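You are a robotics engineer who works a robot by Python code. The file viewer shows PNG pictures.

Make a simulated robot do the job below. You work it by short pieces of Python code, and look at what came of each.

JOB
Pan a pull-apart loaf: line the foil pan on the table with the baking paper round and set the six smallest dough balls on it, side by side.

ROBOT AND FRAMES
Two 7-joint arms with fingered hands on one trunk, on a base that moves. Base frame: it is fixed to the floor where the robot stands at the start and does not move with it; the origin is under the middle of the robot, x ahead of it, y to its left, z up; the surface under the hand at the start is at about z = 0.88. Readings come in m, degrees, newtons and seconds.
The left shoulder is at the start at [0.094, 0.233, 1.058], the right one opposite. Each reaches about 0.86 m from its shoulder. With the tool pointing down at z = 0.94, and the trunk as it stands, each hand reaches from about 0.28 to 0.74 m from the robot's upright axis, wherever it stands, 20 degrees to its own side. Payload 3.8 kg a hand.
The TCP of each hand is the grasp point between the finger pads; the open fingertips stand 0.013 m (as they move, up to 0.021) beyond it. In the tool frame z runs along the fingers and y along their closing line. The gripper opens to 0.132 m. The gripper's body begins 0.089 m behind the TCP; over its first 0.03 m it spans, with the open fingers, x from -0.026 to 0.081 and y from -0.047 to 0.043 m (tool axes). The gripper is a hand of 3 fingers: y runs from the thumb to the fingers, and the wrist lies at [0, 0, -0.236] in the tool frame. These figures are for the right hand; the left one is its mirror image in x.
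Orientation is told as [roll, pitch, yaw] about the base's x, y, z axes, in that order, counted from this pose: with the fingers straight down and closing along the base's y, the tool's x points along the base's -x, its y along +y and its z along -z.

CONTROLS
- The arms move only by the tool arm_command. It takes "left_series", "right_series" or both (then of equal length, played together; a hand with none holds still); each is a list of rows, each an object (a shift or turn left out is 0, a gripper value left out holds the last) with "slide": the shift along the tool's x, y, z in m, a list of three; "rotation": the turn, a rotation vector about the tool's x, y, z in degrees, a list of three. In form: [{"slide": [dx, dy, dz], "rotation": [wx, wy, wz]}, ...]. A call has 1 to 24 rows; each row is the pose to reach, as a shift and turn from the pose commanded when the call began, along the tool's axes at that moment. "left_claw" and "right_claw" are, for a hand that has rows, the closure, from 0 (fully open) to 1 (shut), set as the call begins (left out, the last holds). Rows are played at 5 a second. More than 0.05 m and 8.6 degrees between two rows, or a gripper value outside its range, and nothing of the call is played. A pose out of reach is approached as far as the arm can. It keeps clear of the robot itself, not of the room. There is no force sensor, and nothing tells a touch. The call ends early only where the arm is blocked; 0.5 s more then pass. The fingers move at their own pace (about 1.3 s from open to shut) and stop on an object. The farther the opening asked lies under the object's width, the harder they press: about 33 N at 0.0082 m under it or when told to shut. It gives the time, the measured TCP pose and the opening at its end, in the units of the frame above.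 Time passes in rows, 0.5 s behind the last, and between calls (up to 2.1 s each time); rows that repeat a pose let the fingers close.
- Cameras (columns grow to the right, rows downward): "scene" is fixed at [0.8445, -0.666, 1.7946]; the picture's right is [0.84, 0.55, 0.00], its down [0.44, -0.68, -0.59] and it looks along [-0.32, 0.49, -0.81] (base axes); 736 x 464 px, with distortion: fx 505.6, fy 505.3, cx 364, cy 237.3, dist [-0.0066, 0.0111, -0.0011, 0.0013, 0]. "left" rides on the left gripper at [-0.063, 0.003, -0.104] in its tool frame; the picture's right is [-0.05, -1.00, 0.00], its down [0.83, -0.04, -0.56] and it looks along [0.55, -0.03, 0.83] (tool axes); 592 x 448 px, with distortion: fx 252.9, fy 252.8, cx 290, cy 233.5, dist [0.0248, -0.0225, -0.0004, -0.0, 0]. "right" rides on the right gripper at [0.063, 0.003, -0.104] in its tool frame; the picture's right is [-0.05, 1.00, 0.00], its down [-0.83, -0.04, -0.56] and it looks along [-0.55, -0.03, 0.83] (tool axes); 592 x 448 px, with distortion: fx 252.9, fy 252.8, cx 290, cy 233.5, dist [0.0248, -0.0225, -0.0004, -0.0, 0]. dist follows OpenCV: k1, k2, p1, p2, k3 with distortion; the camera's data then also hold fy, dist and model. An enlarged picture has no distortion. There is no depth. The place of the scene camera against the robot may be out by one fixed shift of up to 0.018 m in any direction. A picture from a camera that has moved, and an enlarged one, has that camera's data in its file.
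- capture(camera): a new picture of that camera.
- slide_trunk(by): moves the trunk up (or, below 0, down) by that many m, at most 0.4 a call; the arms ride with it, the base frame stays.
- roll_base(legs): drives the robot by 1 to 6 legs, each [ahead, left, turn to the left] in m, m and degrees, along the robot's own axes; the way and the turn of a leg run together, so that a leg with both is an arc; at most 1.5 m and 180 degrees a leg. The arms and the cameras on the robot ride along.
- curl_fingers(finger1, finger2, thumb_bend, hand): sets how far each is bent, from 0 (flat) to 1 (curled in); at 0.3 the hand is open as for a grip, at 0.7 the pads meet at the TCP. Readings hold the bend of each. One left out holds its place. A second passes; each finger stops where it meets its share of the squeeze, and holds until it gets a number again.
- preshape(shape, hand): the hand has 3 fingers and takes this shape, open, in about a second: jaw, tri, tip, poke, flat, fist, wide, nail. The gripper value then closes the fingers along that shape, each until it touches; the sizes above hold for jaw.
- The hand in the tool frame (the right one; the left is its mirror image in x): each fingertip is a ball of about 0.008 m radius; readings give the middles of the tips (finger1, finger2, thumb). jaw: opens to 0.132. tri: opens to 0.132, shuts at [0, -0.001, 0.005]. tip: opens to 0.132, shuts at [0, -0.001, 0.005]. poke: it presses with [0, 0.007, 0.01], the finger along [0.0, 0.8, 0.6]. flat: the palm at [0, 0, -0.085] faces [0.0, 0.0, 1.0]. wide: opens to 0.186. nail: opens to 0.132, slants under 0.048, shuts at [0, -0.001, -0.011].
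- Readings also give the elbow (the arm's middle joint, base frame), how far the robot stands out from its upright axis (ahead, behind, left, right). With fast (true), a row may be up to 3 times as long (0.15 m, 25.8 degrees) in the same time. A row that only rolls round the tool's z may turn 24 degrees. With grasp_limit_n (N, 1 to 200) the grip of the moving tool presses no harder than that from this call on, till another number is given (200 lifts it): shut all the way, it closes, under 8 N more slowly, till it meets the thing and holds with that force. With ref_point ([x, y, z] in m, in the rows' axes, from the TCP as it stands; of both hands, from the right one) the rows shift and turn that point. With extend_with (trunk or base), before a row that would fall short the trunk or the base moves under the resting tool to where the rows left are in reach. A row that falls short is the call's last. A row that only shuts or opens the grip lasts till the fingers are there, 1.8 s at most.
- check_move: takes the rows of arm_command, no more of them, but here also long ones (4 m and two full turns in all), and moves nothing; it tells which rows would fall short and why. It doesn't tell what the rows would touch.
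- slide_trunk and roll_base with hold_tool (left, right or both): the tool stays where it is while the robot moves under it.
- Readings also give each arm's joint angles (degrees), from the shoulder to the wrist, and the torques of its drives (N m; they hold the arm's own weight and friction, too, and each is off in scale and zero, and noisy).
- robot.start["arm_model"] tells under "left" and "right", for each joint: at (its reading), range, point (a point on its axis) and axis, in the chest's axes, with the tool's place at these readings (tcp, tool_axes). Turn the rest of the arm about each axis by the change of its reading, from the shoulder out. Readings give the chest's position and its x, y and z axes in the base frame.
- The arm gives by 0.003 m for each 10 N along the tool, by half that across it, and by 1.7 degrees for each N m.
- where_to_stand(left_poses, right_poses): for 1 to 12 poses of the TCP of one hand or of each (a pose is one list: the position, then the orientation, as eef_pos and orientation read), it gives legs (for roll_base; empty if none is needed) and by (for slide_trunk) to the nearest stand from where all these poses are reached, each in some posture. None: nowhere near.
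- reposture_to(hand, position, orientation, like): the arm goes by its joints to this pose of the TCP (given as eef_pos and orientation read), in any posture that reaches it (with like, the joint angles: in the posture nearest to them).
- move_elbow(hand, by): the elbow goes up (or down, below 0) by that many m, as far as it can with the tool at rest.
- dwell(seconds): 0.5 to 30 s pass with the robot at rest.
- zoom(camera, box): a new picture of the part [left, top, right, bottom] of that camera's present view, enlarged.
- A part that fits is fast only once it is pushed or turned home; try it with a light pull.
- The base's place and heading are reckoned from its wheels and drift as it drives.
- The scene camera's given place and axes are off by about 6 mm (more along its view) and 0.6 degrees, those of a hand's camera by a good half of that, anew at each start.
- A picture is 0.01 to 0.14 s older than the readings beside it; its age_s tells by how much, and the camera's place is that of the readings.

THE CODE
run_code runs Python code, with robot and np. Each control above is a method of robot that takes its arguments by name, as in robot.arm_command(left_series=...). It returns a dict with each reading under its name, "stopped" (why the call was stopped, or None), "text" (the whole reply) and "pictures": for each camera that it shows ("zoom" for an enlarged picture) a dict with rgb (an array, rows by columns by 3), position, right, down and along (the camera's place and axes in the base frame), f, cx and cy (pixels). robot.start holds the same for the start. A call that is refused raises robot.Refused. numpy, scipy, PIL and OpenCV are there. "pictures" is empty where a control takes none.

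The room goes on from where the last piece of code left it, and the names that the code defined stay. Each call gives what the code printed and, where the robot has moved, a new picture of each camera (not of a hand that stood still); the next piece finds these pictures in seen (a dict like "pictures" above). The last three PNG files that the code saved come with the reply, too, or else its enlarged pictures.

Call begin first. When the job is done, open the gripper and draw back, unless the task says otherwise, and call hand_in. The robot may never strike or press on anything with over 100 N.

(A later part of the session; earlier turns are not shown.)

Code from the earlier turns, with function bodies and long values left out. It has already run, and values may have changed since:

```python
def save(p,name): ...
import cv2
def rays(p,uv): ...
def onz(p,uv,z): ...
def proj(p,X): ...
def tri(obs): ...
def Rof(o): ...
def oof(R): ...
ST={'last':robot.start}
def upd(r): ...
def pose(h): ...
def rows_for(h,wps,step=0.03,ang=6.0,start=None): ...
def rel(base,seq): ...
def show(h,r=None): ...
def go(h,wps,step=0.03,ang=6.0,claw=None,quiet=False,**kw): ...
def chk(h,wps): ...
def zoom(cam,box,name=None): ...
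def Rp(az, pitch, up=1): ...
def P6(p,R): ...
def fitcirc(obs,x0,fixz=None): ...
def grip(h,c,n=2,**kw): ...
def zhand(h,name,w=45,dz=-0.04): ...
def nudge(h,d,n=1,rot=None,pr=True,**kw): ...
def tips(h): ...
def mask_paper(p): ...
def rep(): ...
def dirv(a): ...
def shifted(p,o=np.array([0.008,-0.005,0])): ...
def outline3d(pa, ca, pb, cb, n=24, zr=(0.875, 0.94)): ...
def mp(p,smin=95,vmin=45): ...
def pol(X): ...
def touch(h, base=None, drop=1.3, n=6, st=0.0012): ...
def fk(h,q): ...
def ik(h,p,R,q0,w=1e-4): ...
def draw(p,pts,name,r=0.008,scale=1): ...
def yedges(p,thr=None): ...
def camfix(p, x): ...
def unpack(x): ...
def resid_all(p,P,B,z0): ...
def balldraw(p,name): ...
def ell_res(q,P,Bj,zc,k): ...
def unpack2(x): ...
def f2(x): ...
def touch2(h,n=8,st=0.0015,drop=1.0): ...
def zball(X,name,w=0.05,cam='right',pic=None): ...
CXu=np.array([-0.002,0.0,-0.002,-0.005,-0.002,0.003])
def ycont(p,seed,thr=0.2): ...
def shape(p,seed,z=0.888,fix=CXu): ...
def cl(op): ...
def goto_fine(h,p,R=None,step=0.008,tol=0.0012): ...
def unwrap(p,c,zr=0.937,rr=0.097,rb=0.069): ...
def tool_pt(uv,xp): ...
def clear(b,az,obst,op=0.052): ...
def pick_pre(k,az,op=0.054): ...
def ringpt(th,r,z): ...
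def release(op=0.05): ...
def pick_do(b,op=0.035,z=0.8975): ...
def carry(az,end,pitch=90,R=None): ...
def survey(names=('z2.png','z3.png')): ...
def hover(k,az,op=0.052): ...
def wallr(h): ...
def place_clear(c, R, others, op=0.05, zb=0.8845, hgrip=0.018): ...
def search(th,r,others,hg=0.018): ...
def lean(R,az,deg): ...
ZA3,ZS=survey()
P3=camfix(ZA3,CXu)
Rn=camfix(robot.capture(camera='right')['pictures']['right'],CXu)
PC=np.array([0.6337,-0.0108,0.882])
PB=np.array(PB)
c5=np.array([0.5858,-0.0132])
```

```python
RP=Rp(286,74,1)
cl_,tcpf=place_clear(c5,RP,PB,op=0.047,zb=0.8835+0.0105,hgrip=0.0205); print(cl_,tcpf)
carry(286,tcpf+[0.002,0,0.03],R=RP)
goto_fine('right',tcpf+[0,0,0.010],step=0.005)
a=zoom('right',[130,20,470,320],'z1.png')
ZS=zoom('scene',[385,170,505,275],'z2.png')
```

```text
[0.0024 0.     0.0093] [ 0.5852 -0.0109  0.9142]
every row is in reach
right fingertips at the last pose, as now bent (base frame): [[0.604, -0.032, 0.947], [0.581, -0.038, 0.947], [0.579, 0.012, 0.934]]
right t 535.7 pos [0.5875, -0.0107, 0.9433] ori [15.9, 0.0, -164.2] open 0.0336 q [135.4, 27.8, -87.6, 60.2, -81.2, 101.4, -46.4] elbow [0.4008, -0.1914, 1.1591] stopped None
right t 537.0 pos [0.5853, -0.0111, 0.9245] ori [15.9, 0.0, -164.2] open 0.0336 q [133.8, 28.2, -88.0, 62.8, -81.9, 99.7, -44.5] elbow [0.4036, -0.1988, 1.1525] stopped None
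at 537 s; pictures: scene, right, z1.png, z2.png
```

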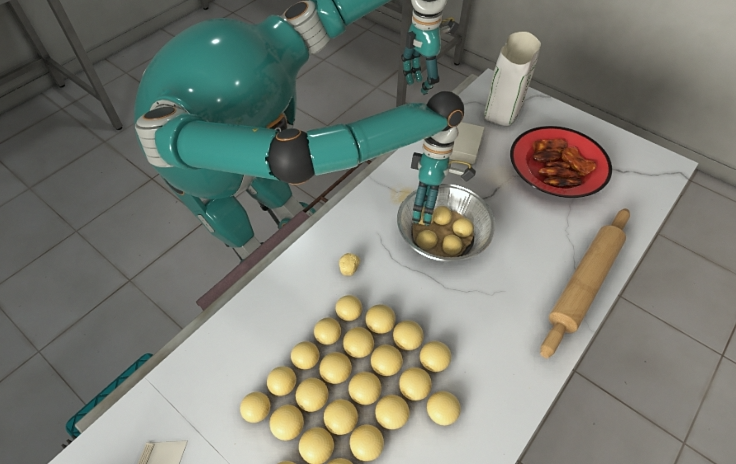

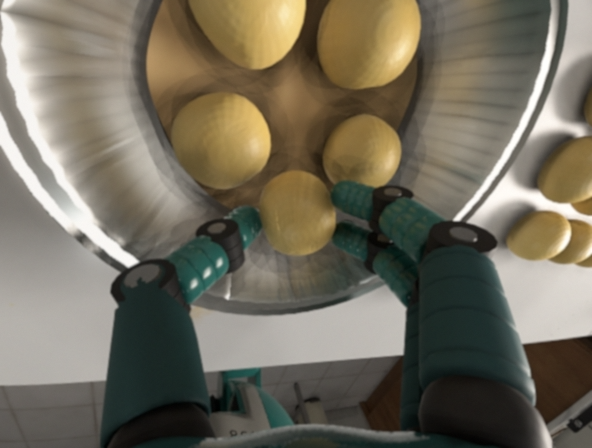

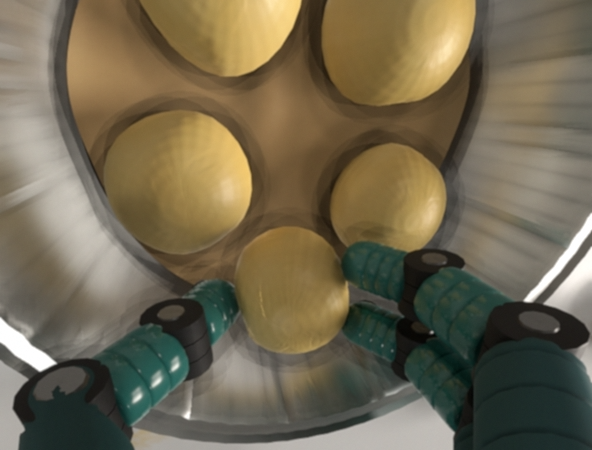

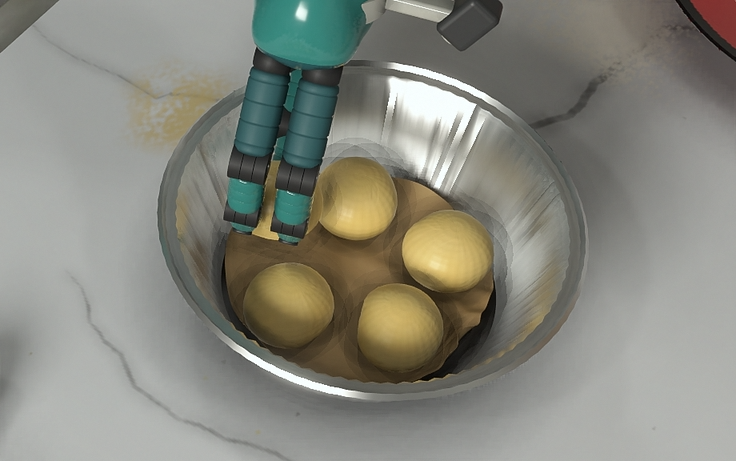

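```python
q=camfix(a,CXu); print(onz(q,[(178,182),(388,198)],0.8955))
goto_fine('right',tcpf+[0.0005,0,-0.001],step=0.003); print(tips('right'),ST['last']['right_joint torques'])
a=zoom('right',[130,20,470,320],'z1.png')
grip('right',cl(0.046),n=3,grasp_limit_n=200)
a=zoom('right',[130,20,470,320],'z2.png')
ZS=zoom('scene',[385,170,505,275],'z3.png')
```

```text
[[ 0.6105  0.0243  0.8955]
 [ 0.6166 -0.0524  0.8955]]
right t 538.1 pos [0.5863, -0.0108, 0.913] ori [15.7, 0.0, -164.2] open 0.0338 q [132.8, 28.2, -88.3, 63.1, -82.3, 98.8, -44.2] elbow [0.4073, -0.1985, 1.1447] stopped None
[[ 0.6049 -0.032   0.9151]
 [ 0.5816 -0.039   0.9151]
 [ 0.5799  0.0112  0.9027]] [15.71, 4.22, 5.2, -0.58, -0.1, 0.13, 0.03]
right open 0.0473 [0.56, 0.56, 0.55] [[0.0123, 0.0309, 0.005], [-0.0123, 0.0312, 0.0054], [-0.0001, -0.0333, 0.0039]] None
at 540 s; pictures: scene, right, z1.png, z2.png, z3.png
```

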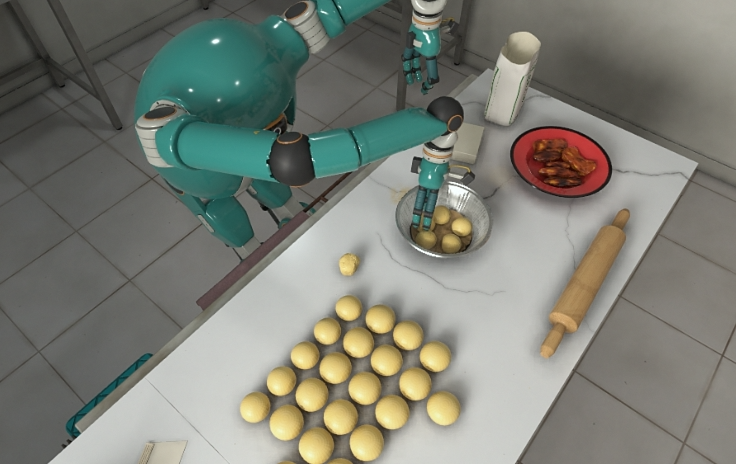

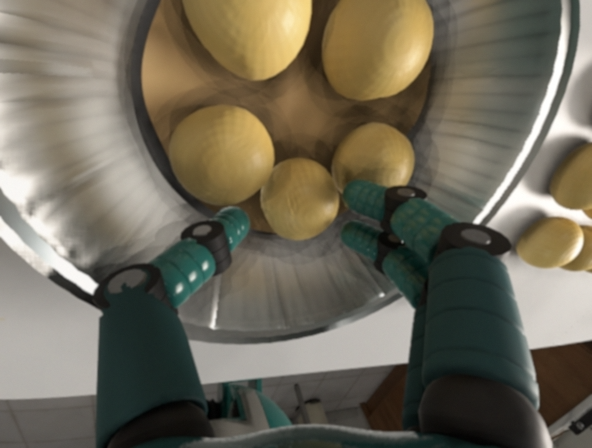

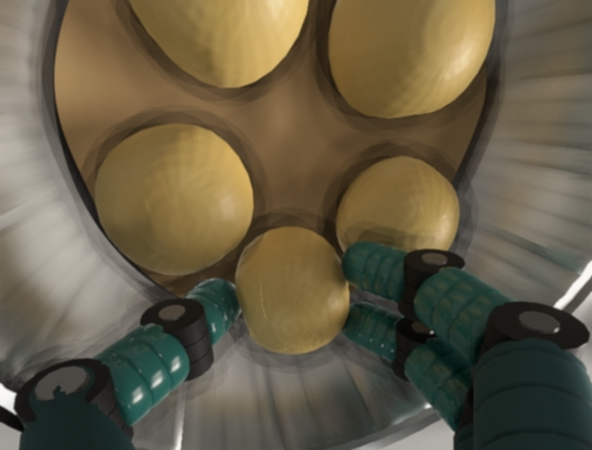

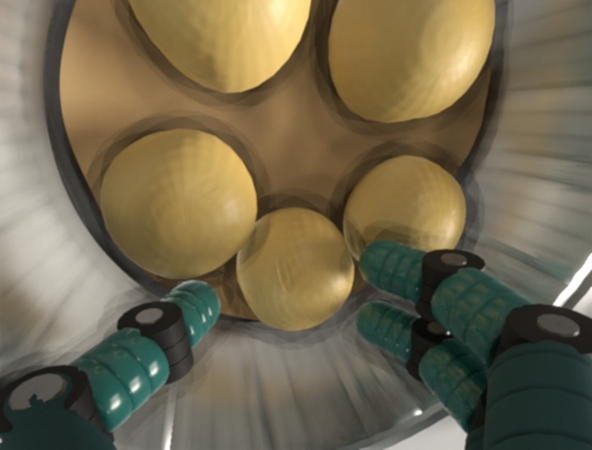

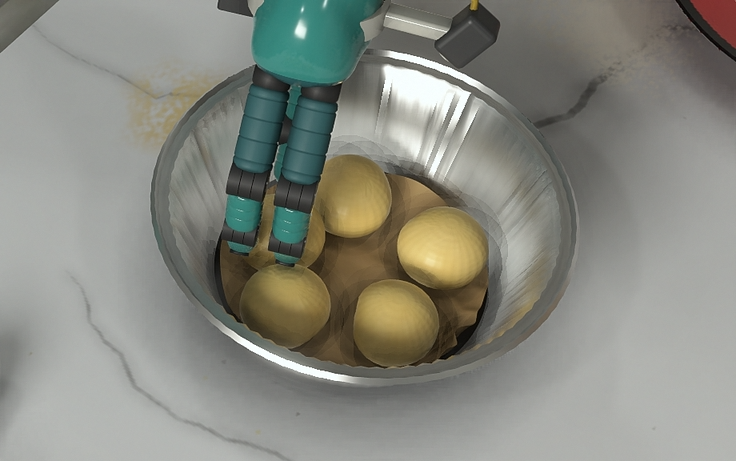

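```python
print(pose('right'))
r=nudge('right',[0.002,0,0.01],4)
print(pose('right'))
```

```text
(array([ 0.5863, -0.0108,  0.913 ]), array([[ 0.9627,  0.2605,  0.0732],
       [ 0.2706, -0.9268, -0.2605],
       [ 0.    ,  0.2706, -0.9627]]))
[0.5862, -0.011, 0.9251] [15.9, 0.0, -164.3] [16.41, 5.1, 5.41, -1.41, -0.21, 0.22, 0.02] 0.0465 [[0.0123, 0.0309, 0.005], [-0.0123, 0.0312, 0.0054], [-0.0002, -0.032, 0.0043]] None
(array([ 0.5862, -0.011 ,  0.9251]), array([[ 0.9627,  0.2602,  0.0741],
       [ 0.2706, -0.9259, -0.2637],
       [ 0.    ,  0.274 , -0.9617]]))
at 541 s; pictures: scene, right
```

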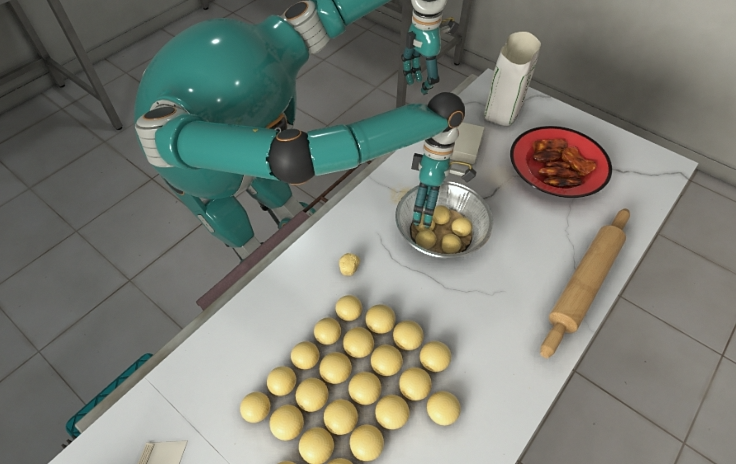

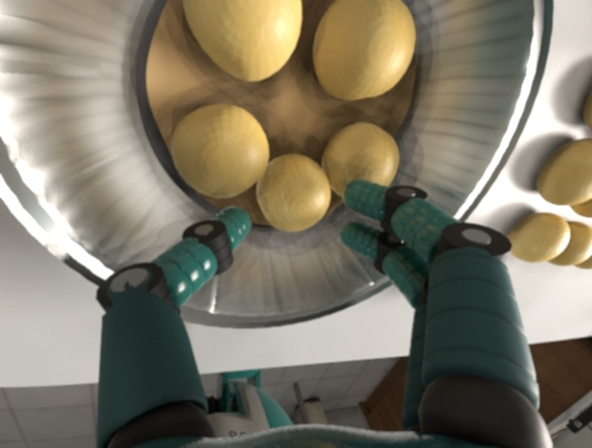

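```python
r=nudge('right',[0.006,0,0.03],5)
A,B=survey()
print(pose('right'))
```

```text
[0.5928, -0.0114, 0.9532] [15.8, 0.1, -164.3] [16.91, 4.59, 5.13, -1.16, -0.2, 0.26, 0.03] 0.0465 [[0.0123, 0.0309, 0.005], [-0.0123, 0.0312, 0.0054], [-0.0002, -0.032, 0.0043]] None
(array([ 0.6188, -0.0349,  0.9949]), array([[-0.0035, -0.9992, -0.0401],
       [-1.    ,  0.0035,  0.0001],
       [-0.    ,  0.0401, -0.9992]]))
at 547 s; pictures: scene, right, z2.png, z3.png
```

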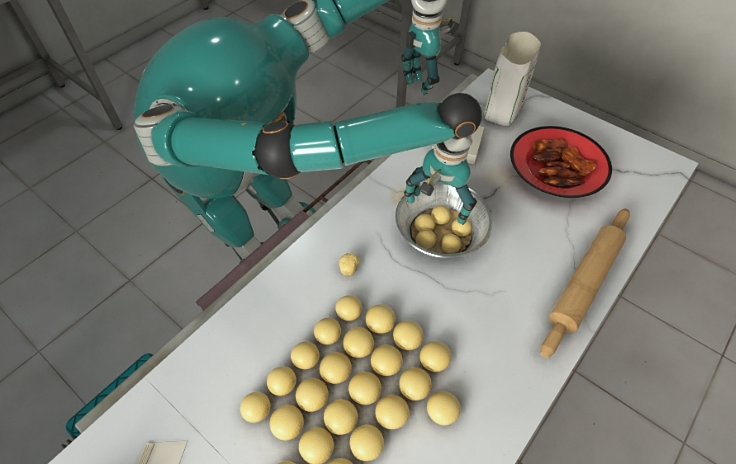

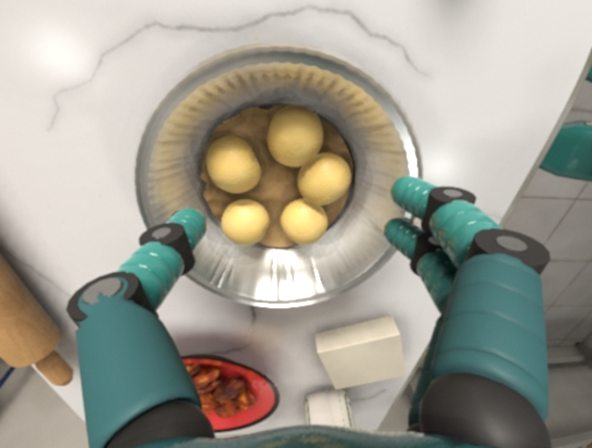

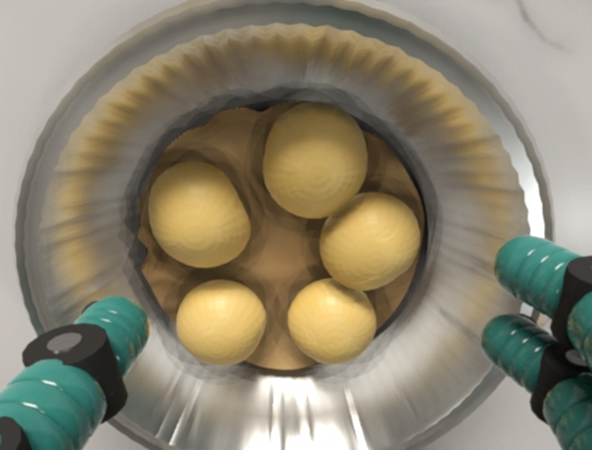

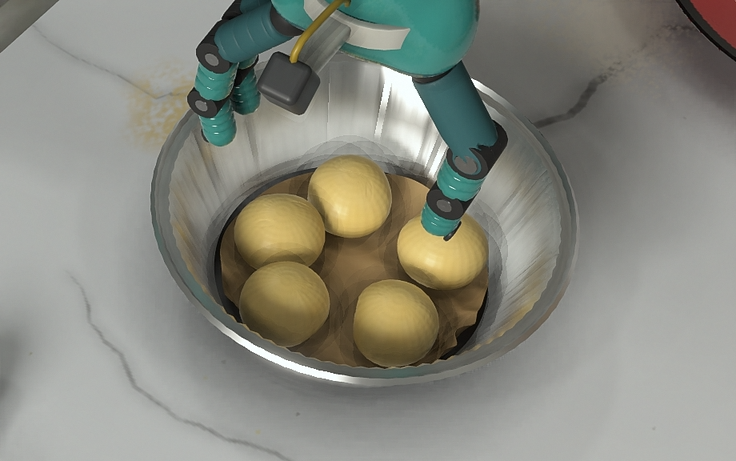

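```python
print(PC,PB,CXu)
A=zoom('right',[185,85,375,265],'z1.png'); print(A['rgb'].shape)
```

```text
[ 0.6337 -0.0108  0.882 ] [[ 0.6663 -0.0328]
 [ 0.6096  0.0271]
 [ 0.6137 -0.0506]
 [ 0.6651  0.0227]] [-0.002  0.    -0.002 -0.005 -0.002  0.003]
(450, 592, 3)
at 547 s; pictures: z1.png
```

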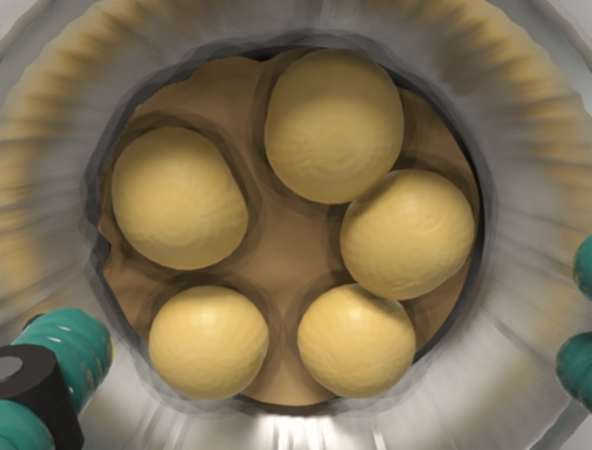

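```python
Af=camfix(A,CXu)
outl={'a':[(112,195),(175,127),(248,215),(190,269),(135,145),(135,250),(225,160),(230,250)],
'b':[(265,130),(335,48),(403,125),(333,203),(285,70),(383,68),(285,183),(385,178)],
'c':[(341,235),(410,169),(474,232),(403,299),(360,190),(455,186),(360,280),(452,278)],
'd':[(298,340),(415,342),(358,398),(352,284),(315,380),(398,381),(314,301)],
'e':[(150,345),(208,285),(268,340),(208,399),(167,302),(250,300),(167,384),(251,382)]}
Bc={}
for k,v in outl.items():
    x,e=fitcirc([(Af,np.array(v,float))],[0.63,0,0.022,0],fixz=0.895); Bc[k]=x[:2]; print(k,np.round(x,4),round(e,4))
pb=np.array([(300,45),(380,62),(440,108),(480,200),(480,260),(440,335),(290,414),(130,330),(100,200),(135,100),(220,55)],float)
print(fitcirc([(Af,pb)],[0.63,0,0.068,0],fixz=0.883))
from scipy.optimize import minimize
Bs=np.array(list(Bc.values()))
s=minimize(lambda c:-np.min(np.linalg.norm(Bs-c,axis=1)),Bs.mean(0),method='Nelder-Mead',options={'xatol':1e-5,'fatol':1e-6}); print(s.x,s.fun,np.linalg.norm(Bs-s.x,axis=1))
print(np.round(np.linalg.norm(Bs[:,None]-Bs[None],axis=2),4))
print(np.degrees(np.arctan2(*(Bs-s.x).T[::-1])))
Bz=zoom('scene',[400,195,490,265],'z2.png')
```

```text
a [ 0.6641 -0.031   0.0223] 0.0018
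b [ 0.6129 -0.0505  0.0221] 0.001
c [ 0.5898 -0.0141  0.0228] 0.0007
d [0.608  0.0266 0.0235] 0.0018
e [0.6629 0.0227 0.0234] 0.0017
(array([ 0.6302, -0.0048,  0.0695]), np.float64(0.0022239310406805546))
[ 0.6303 -0.0078] -0.04096135824859017 [0.041  0.0461 0.041  0.041  0.0447]
[[0.     0.0548 0.0762 0.0803 0.0537]
 [0.0548 0.     0.0431 0.0772 0.0887]
 [0.0762 0.0431 0.     0.0445 0.0819]
 [0.0803 0.0772 0.0445 0.     0.0551]
 [0.0537 0.0887 0.0819 0.0551 0.    ]]
[ -34.4143 -112.1896 -171.2018  122.9762   43.097 ]
at 547 s; pictures: z2.png
```

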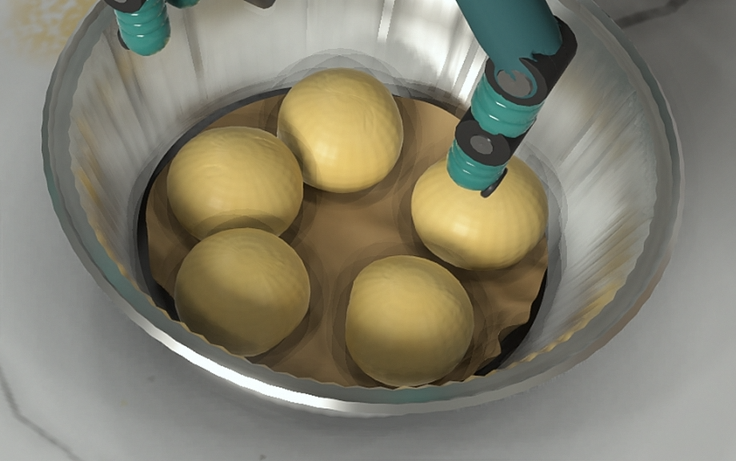

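```python
PC=np.array([0.6302,-0.0048,0.882]); PB=Bs.copy(); HC=s.x.copy()
for hg in (0.020,0.024):
  res=[]
  for az in range(150,370,10):
    o,tcp=place_clear(HC,Rp(az,90,1),PB,op=0.044,zb=0.8845,hgrip=hg+0.004)
    res.append((az,np.round(o[1]*1000,1)))
  print(hg,res)
wp=[([0.55,-0.12,0.99],Rp(225,90,1)),([0.50,-0.197,0.96],Rp(270,90,1))]
r=chk('right',wp)
go('right',wp,step=0.025,ang=8,claw=0.45)
Z=zball([0.506,-0.197,0.895],'z1.png',w=0.04)
Zs=zball([0.499,-0.199,0.895],'z2.png',w=0.05,cam='scene')
```

```text
0.02 [(150, np.float64(-16.2)), (160, np.float64(-15.9)), (170, np.float64(-16.5)), (180, np.float64(-14.5)), (190, np.float64(-11.8)), (200, np.float64(-15.2)), (210, np.float64(-16.6)), (220, np.float64(-15.4)), (230, np.float64(-13.1)), (240, np.float64(-11.1)), (250, np.float64(-9.2)), (260, np.float64(-12.2)), (270, np.float64(-13.2)), (280, np.float64(-11.9)), (290, np.float64(-14.2)), (300, np.float64(-16.4)), (310, np.float64(-16.1)), (320, np.float64(-13.5)), (330, np.float64(-13.1)), (340, np.float64(-15.9)), (350, np.float64(-16.5)), (360, np.float64(-14.5))]
0.024 [(150, np.float64(-12.6)), (160, np.float64(-12.4)), (170, np.float64(-12.8)), (180, np.float64(-11.3)), (190, np.float64(-9.0)), (200, np.float64(-11.8)), (210, np.float64(-12.9)), (220, np.float64(-12.0)), (230, np.float64(-10.0)), (240, np.float64(-8.3)), (250, np.float64(-6.6)), (260, np.float64(-9.3)), (270, np.float64(-10.2)), (280, np.float64(-9.1)), (290, np.float64(-11.0)), (300, np.float64(-12.8)), (310, np.float64(-12.5)), (320, np.float64(-10.4)), (330, np.float64(-10.0)), (340, np.float64(-12.4)), (350, np.float64(-12.8)), (360, np.float64(-11.3))]
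every row is in reach
right fingertips at the last pose, as now bent (base frame): [[0.513, -0.251, 0.953], [0.489, -0.251, 0.953], [0.5, -0.142, 0.955]]
right t 549.4 pos [0.5008, -0.1951, 0.9601] ori [0.0, 0.5, -179.5] open 0.0729 q [128.8, 73.8, -79.7, 103.9, -71.4, 94.2, -31.3] elbow [0.325, -0.4359, 1.1607] stopped None
at 549 s; pictures: scene, right, z1.png, z2.png
```

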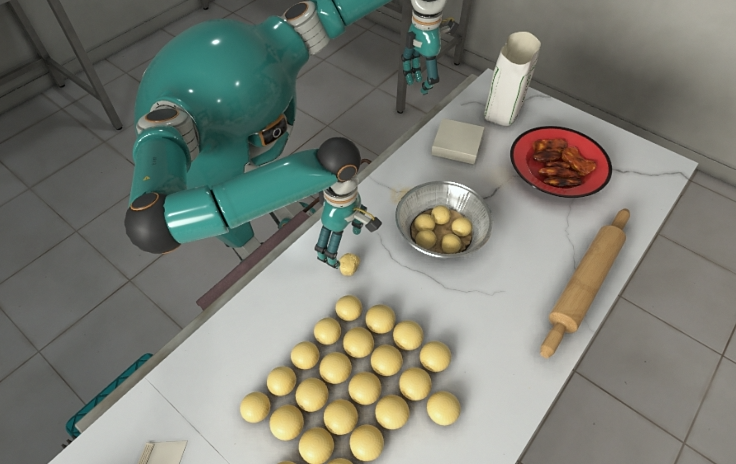

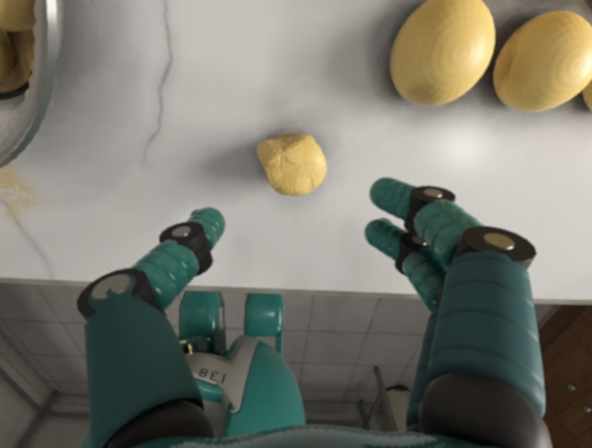

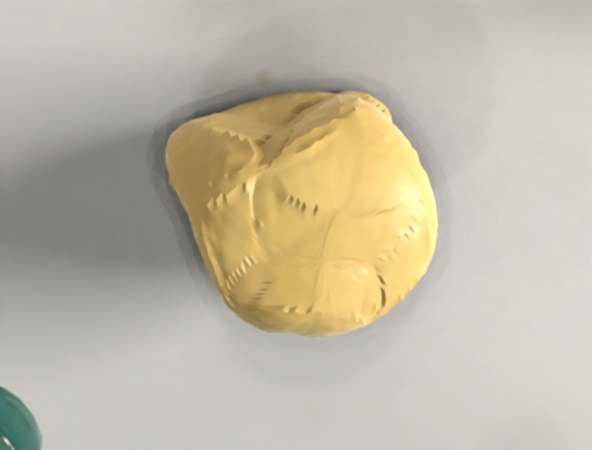

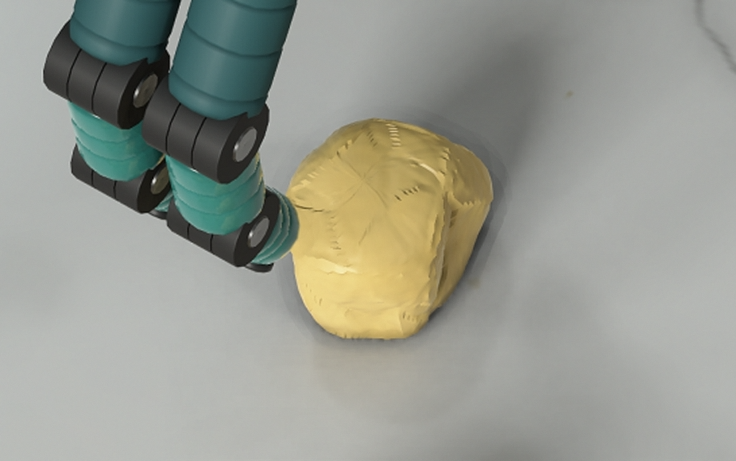

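```python
R=Rp(240,90,1)
cam_off=R@np.array([0.063,0.003,-0.104]); print(cam_off)
go('right',[([0.506-cam_off[0]*0.6,-0.197-cam_off[1]*0.6,0.945],R)],step=0.02,ang=8)
Z=zball([0.506,-0.197,0.895],'z1.png',w=0.04)
c=ycont(Z,(296,225)); 
for z in (0.89,0.897,0.904):
    X=onz(camfix(Z,CXu),c,z)[:,:2]; m=cv2.moments((X*1000).astype(np.float32)); cen=np.array([m['m10'],m['m01']])/m['m00']/1000
    d=X-cen; th=np.degrees(np.arctan2(d[:,1],d[:,0]))%360; rr=np.linalg.norm(d,axis=1)
    print(z,cen,[(a,int(round(rr[np.argmin(abs(th-a))]*1000))) for a in range(0,360,20)])
Zs=zball([0.499,-0.199,0.895],'z2.png',w=0.05,cam='scene')
```

```text
[ 0.0531 -0.0341  0.104 ]
right t 550.5 pos [0.4742, -0.1779, 0.9444] ori [-0.2, -0.3, 149.6] open 0.0729 q [130.1, 73.9, -82.5, 110.4, -70.3, 90.5, 5.3] elbow [0.3224, -0.4353, 1.1674] stopped None
0.89 [ 0.5069 -0.1956] [(0, 19), (20, 19), (40, 22), (60, 26), (80, 22), (100, 21), (120, 21), (140, 21), (160, 21), (180, 21), (200, 21), (220, 22), (240, 22), (260, 23), (280, 22), (300, 22), (320, 22), (340, 21)]
0.897 [ 0.5078 -0.1963] [(0, 18), (20, 18), (40, 21), (60, 25), (80, 21), (100, 20), (120, 20), (140, 20), (160, 20), (180, 20), (200, 20), (220, 21), (240, 21), (260, 22), (280, 21), (300, 21), (320, 21), (340, 20)]
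0.904 [ 0.5088 -0.197 ] [(0, 17), (20, 17), (40, 20), (60, 24), (80, 20), (100, 19), (120, 19), (140, 19), (160, 19), (180, 19), (200, 19), (220, 20), (240, 20), (260, 21), (280, 20), (300, 20), (320, 20), (340, 19)]
at 551 s; pictures: scene, right, z1.png, z2.png
```

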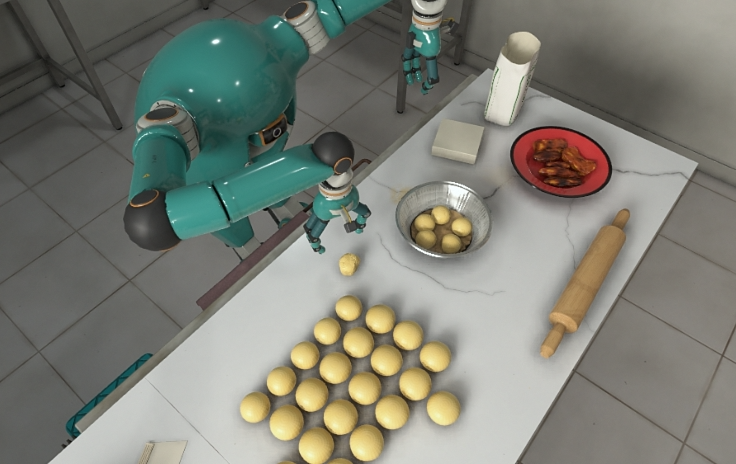

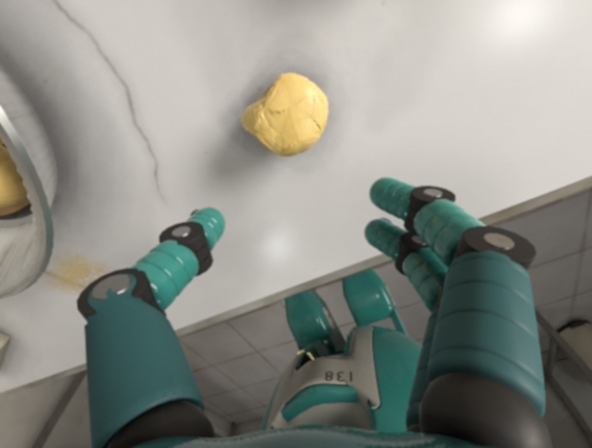

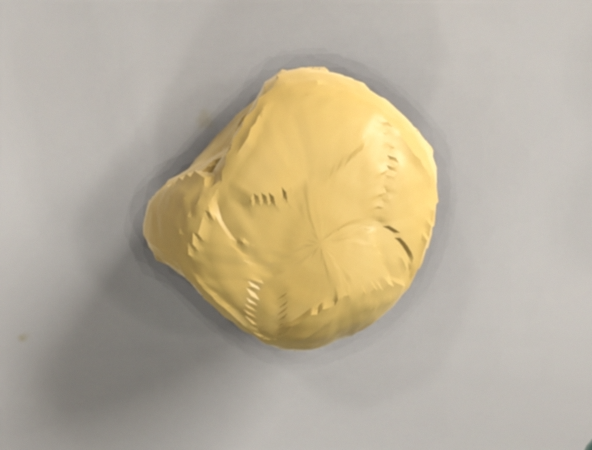

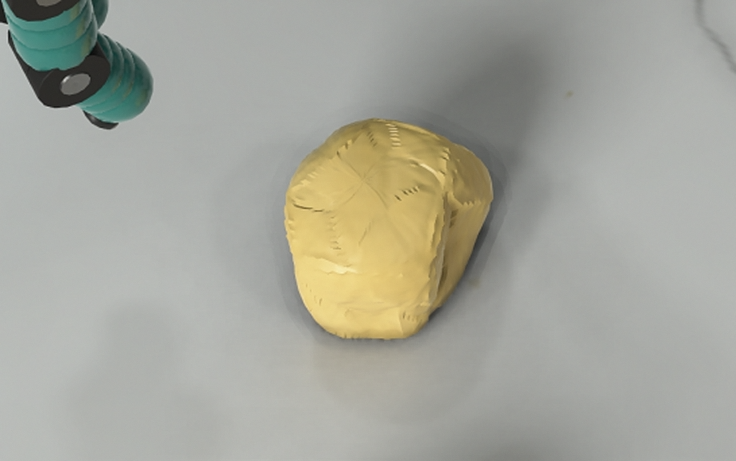

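```python
b=np.array([0.5075,-0.1958])
R=Rp(240,90,1)
go('right',[([b[0],b[1],0.935],R)],step=0.015,claw=cl(0.062))
goto_fine('right',[b[0],b[1],0.9065],step=0.006); print(tips('right'))
a=zoom('right',[190,130,410,300],'z1.png')
Zs=zball([0.499,-0.199,0.895],'z2.png',w=0.05,cam='scene')
```

```text
right t 551.6 pos [0.5082, -0.1966, 0.9351] ori [0.2, 0.0, 150.3] open 0.0605 q [127.8, 72.9, -82.9, 103.5, -72.6, 90.9, -1.8] elbow [0.3303, -0.4347, 1.1619] stopped None
right t 553.5 pos [0.5066, -0.195, 0.9045] ori [0.2, 0.1, 150.3] open 0.0613 q [124.7, 72.7, -83.7, 105.1, -75.2, 87.7, -1.0] elbow [0.3287, -0.4383, 1.1462] stopped None
[[ 0.498  -0.235   0.8997]
 [ 0.4766 -0.2235  0.8994]
 [ 0.5262 -0.1606  0.9004]]
at 554 s; pictures: scene, right, z1.png, z2.png
```

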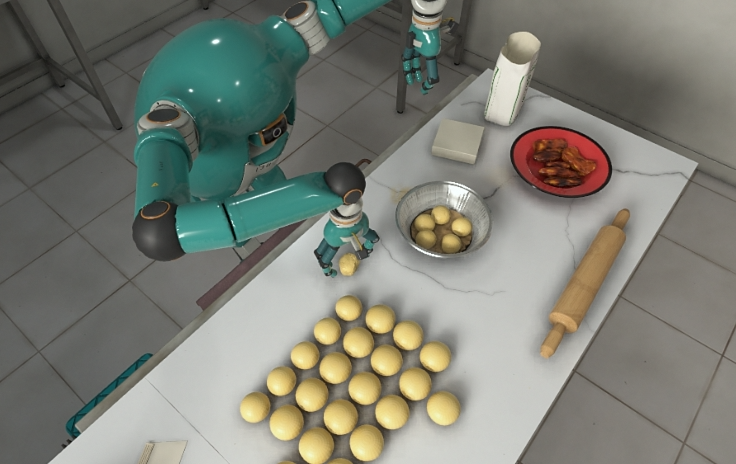

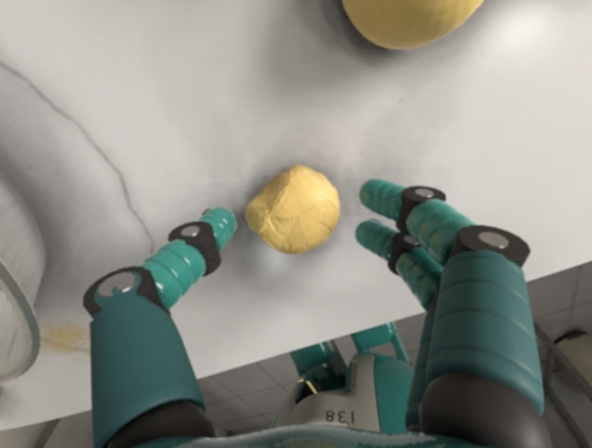

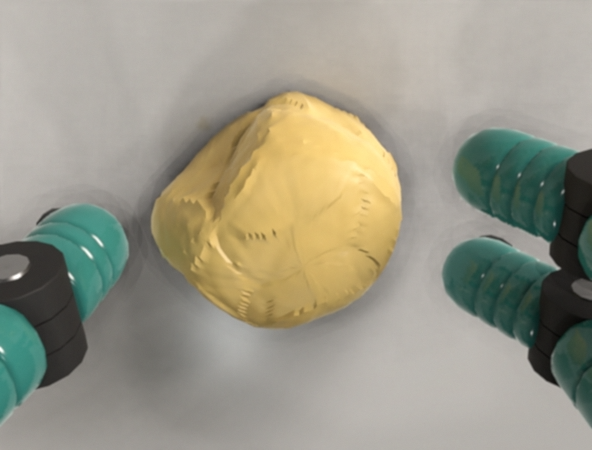

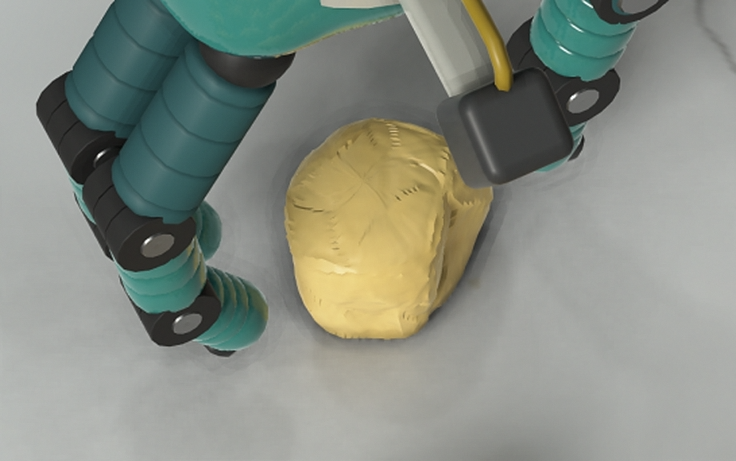

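```python
grip('right',cl(0.034),n=5,grasp_limit_n=2.0); ST['zpick']=pose('right')[0][2]
a=zoom('right',[190,130,410,300],'z1.png')
nudge('right',[0,0,0.016],5)
a=zoom('right',[190,130,410,300],'z2.png')
Zs=zball([0.499,-0.199,0.905],'z3.png',w=0.05,cam='scene')
```

```text
right open 0.036 [0.59, 0.6, 0.59] [[0.0123, 0.0259, 0.0057], [-0.0115, 0.0242, 0.0057], [-0.0004, -0.0273, 0.0042]] None
[0.5075, -0.1968, 0.9209] [0.2, 0.1, 150.3] [12.73, 2.53, 6.74, -0.99, -0.04, 0.06, 0.05] 0.0329 [[0.0121, 0.0262, 0.0054], [-0.0112, 0.0246, 0.0043], [0.0, -0.0249, 0.0033]] None
at 557 s; pictures: scene, right, z1.png, z2.png, z3.png
```

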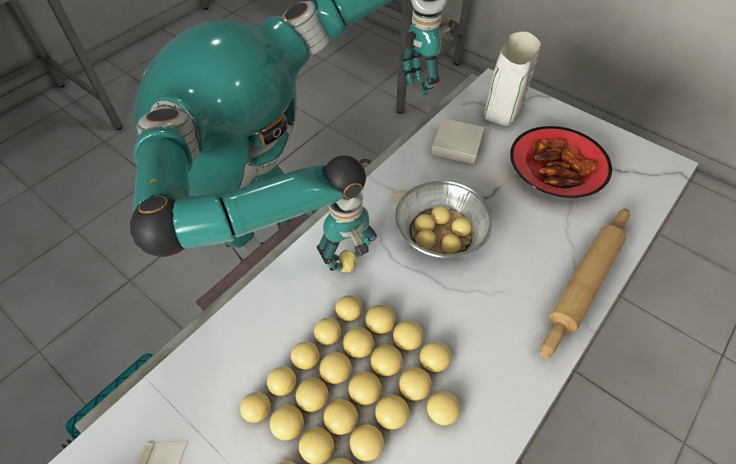

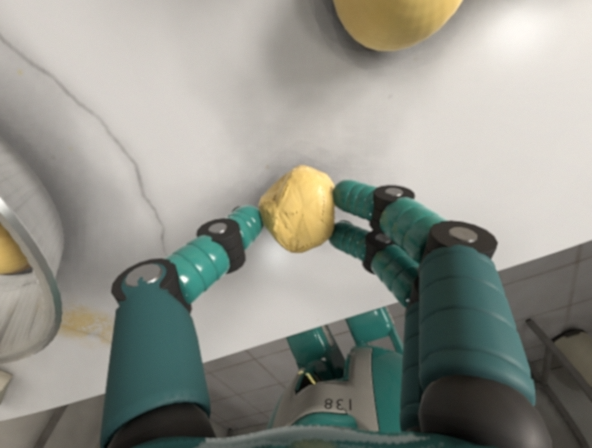

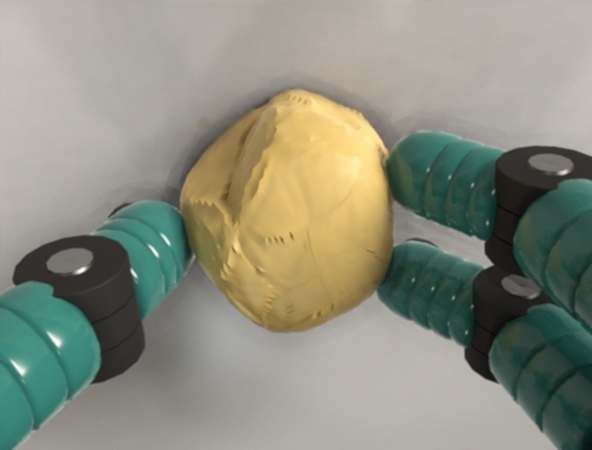

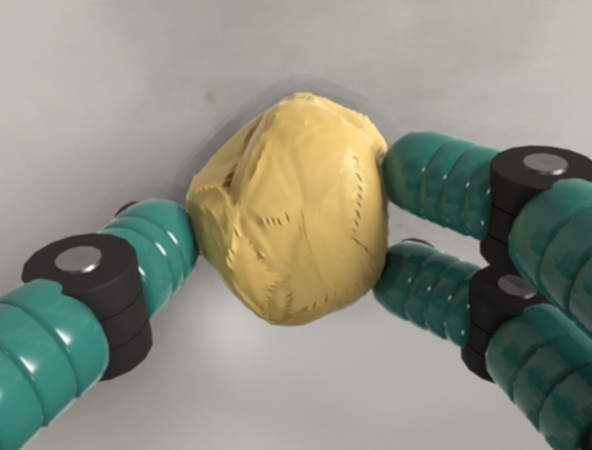

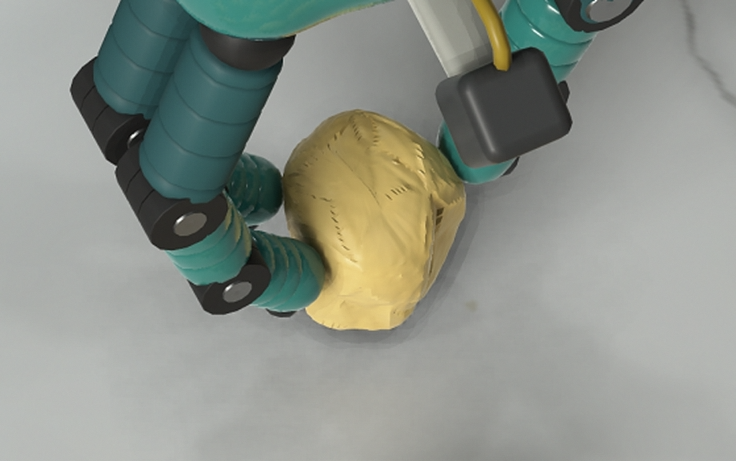

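```python
R=Rp(254,90,1)
wp=[([0.515,-0.185,0.955],None),([0.54,-0.14,0.985],R),([HC[0],HC[1],0.985],R),([HC[0],HC[1],0.955],R)]
r=chk('right',wp+[([HC[0],HC[1],0.908],R)])
if 'every row' in r['text']:
    go('right',wp[:3],step=0.018,ang=6)
    go('right',wp[3:],step=0.01)
    a=zoom('right',[170,70,430,290],'z1.png')
    Bz=zoom('scene',[385,170,505,275],'z2.png')
```

```text
every row is in reach
right fingertips at the last pose, as now bent (base frame): [[0.635, -0.035, 0.902], [0.613, -0.027, 0.903], [0.638, 0.017, 0.903]]
right t 560.4 pos [0.632, -0.0063, 0.9849] ori [0.1, 0.0, 164.0] open 0.0323 q [136.2, 25.8, -83.2, 37.8, -74.1, 100.3, -31.7] elbow [0.3966, -0.181, 1.16] stopped None
right t 561.4 pos [0.6293, -0.0083, 0.9552] ori [0.0, 0.2, 163.9] open 0.0318 q [133.4, 28.5, -83.5, 44.9, -74.7, 96.8, -28.2] elbow [0.4018, -0.1994, 1.1491] stopped None
at 562 s; pictures: scene, right, z1.png, z2.png
```

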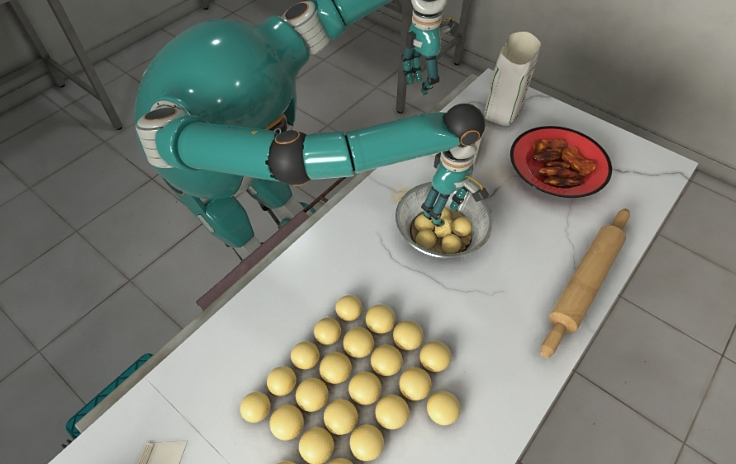

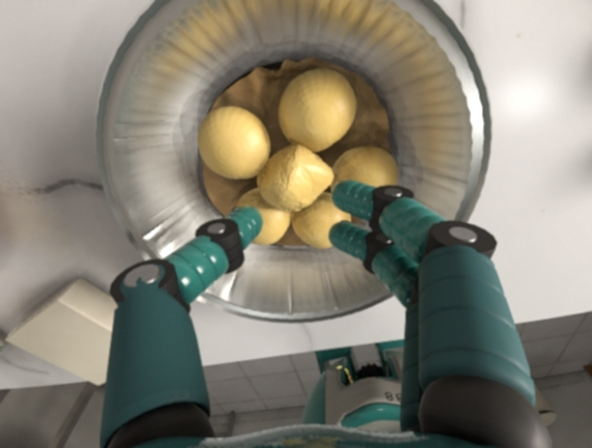

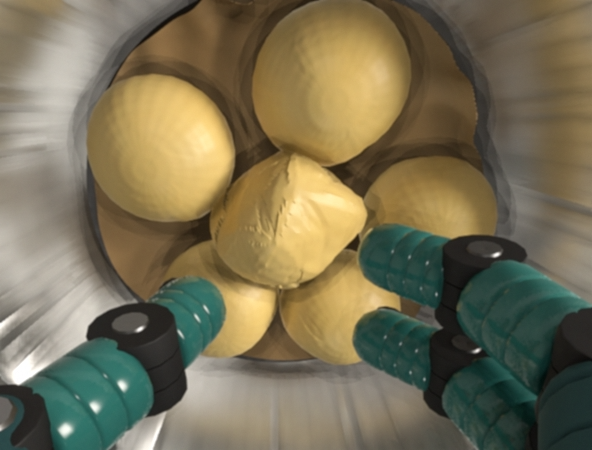

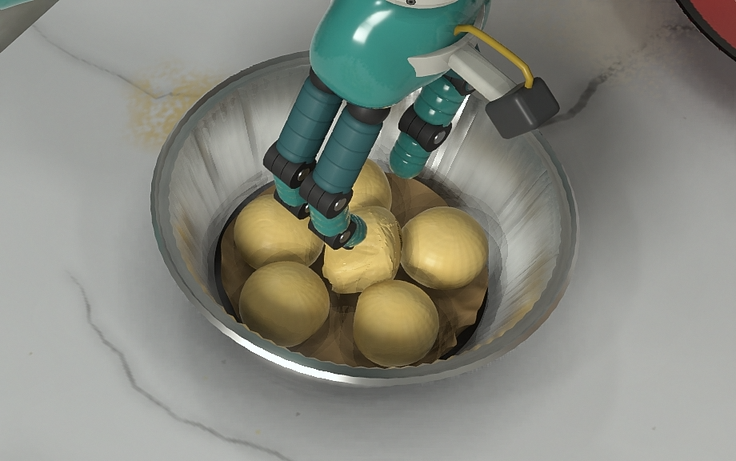

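```python
go('right',[([0.625,-0.01,0.985],None)],step=0.015,claw=0.3)
P1=zball([0.630,-0.008,0.90],'z1.png',w=0.055)
go('right',[([0.618,-0.035,0.995],Rp(180,88,1))],ang=8,claw=0.3,quiet=True)
P2=zball([0.630,-0.008,0.90],'z2.png',w=0.055)
P3=zoom('scene',[400,195,490,265],'z3.png')
```

```text
right t 562.7 pos [0.6259, -0.0098, 0.985] ori [0.0, 0.1, 164.0] open 0.0894 q [135.9, 28.5, -82.7, 43.2, -74.0, 99.8, -29.0] elbow [0.4005, -0.199, 1.1611] stopped None
at 565 s; pictures: scene, right, z1.png, z2.png, z3.png
```

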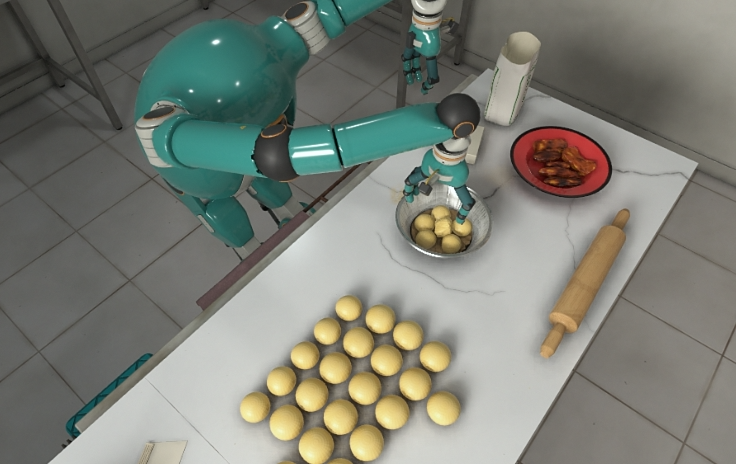

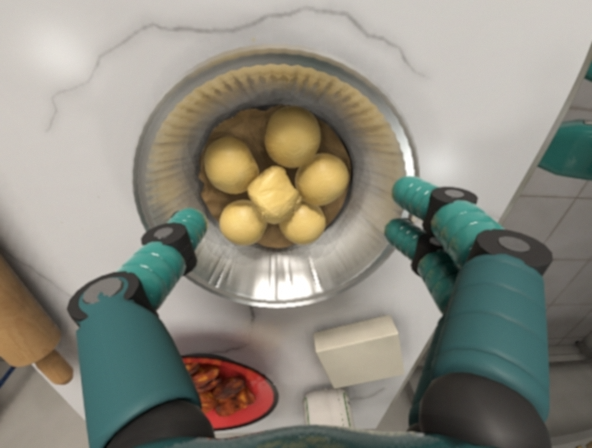

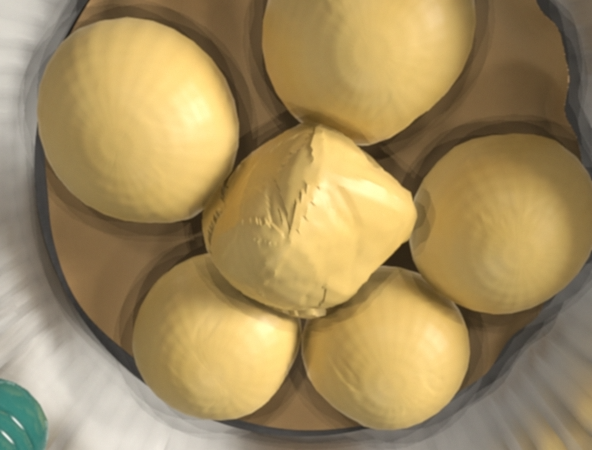

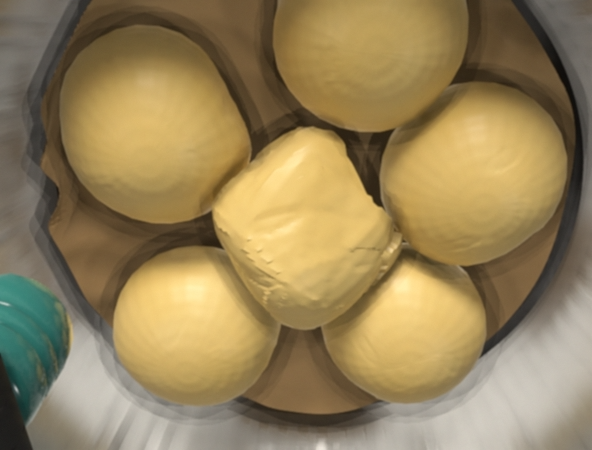

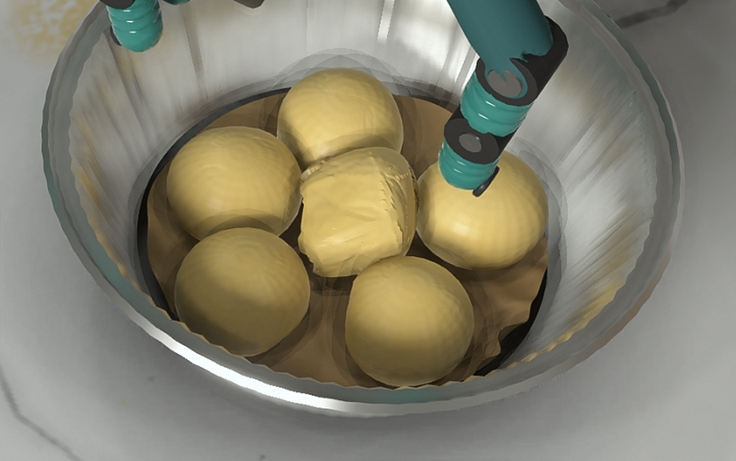

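```python
F1,F2=camfix(P1,CXu),camfix(P2,CXu)
for n,u,v in [('crack',(323,295),(365,248)),('crackend',(312,317),(400,240)),('ridge end',(315,125),(214,210)),('corner',(413,210),(303,132)),('serr',(268,228),(265,293)),('serr2',(305,195),(248,245))]:
    print(n,tri([(F1,u),(F2,v)]))
```

```text
crack (array([ 0.6171, -0.0074,  0.9137]), [0.00021470435288443445, 0.00021470435288441242])
crackend (array([ 0.6079, -0.0018,  0.9009]), [0.0004559293927850808, 0.00045592939278498595])
ridge end (array([ 0.6512, -0.017 ,  0.9077]), [0.0006306529971636699, 0.0006306529971636596])
corner (array([ 0.6282, -0.0329,  0.9083]), [0.0007679735369170448, 0.0007679735369172206])
serr (array([ 0.6395, -0.0031,  0.9247]), [0.0003881489472241449, 0.0003881489472239958])
serr2 (array([ 0.6422, -0.0123,  0.9194]), [0.0007183683431483867, 0.0007183683431483123])
at 565 s; pictures: none, as the robot has not moved
```

```python
R=Rp(205,90,1)
c=np.array([0.6305,-0.008])
wp=[([c[0],c[1],0.975],R),([c[0],c[1],0.945],R)]
r=chk('right',wp+[([c[0],c[1],0.92],R)])
go('right',wp[:1],step=0.015,ang=8,claw=cl(0.003),grasp_limit_n=5.0)
grip('right',cl(0.002),n=3)
goto_fine('right',[c[0],c[1],0.943],R,step=0.008); print(tips('right'),ST['last']['right_joint torques'])
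a=zoom('right',[190,110,410,280],'z1.png')
P3=zoom('scene',[400,195,490,265],'z3.png')
```

```text
every row is in reach
right fingertips at the last pose, as now bent (base frame): [[0.585, -0.04, 0.915], [0.575, -0.019, 0.915], [0.679, 0.017, 0.916]]
right t 566.3 pos [0.6296, -0.0092, 0.9754] ori [0.3, -0.1, 114.9] open 0.0672 q [135.8, 27.0, -84.8, 40.7, -72.6, 98.8, 18.5] elbow [0.3989, -0.1858, 1.1594] stopped None
right open 0.0003 [0.72, 0.72, 0.7] [[0.0114, 0.0044, 0.0037], [-0.012, 0.004, 0.0035], [-0.0004, -0.0049, 0.0033]] None
right t 570.9 pos [0.6304, -0.008, 0.943] ori [-0.2, 0.0, 115.4] open 0.0003 q [132.6, 28.7, -85.2, 46.0, -73.7, 94.8, 20.6] elbow [0.4057, -0.2028, 1.1458] stopped None
[[ 0.6313 -0.0202  0.9393]
 [ 0.6216  0.0012  0.938 ]
 [ 0.6347 -0.0055  0.9397]] [17.56, 5.01, 4.79, -0.77, -0.01, 0.06, 0.05]
at 571 s; pictures: scene, right, z1.png, z3.png
```

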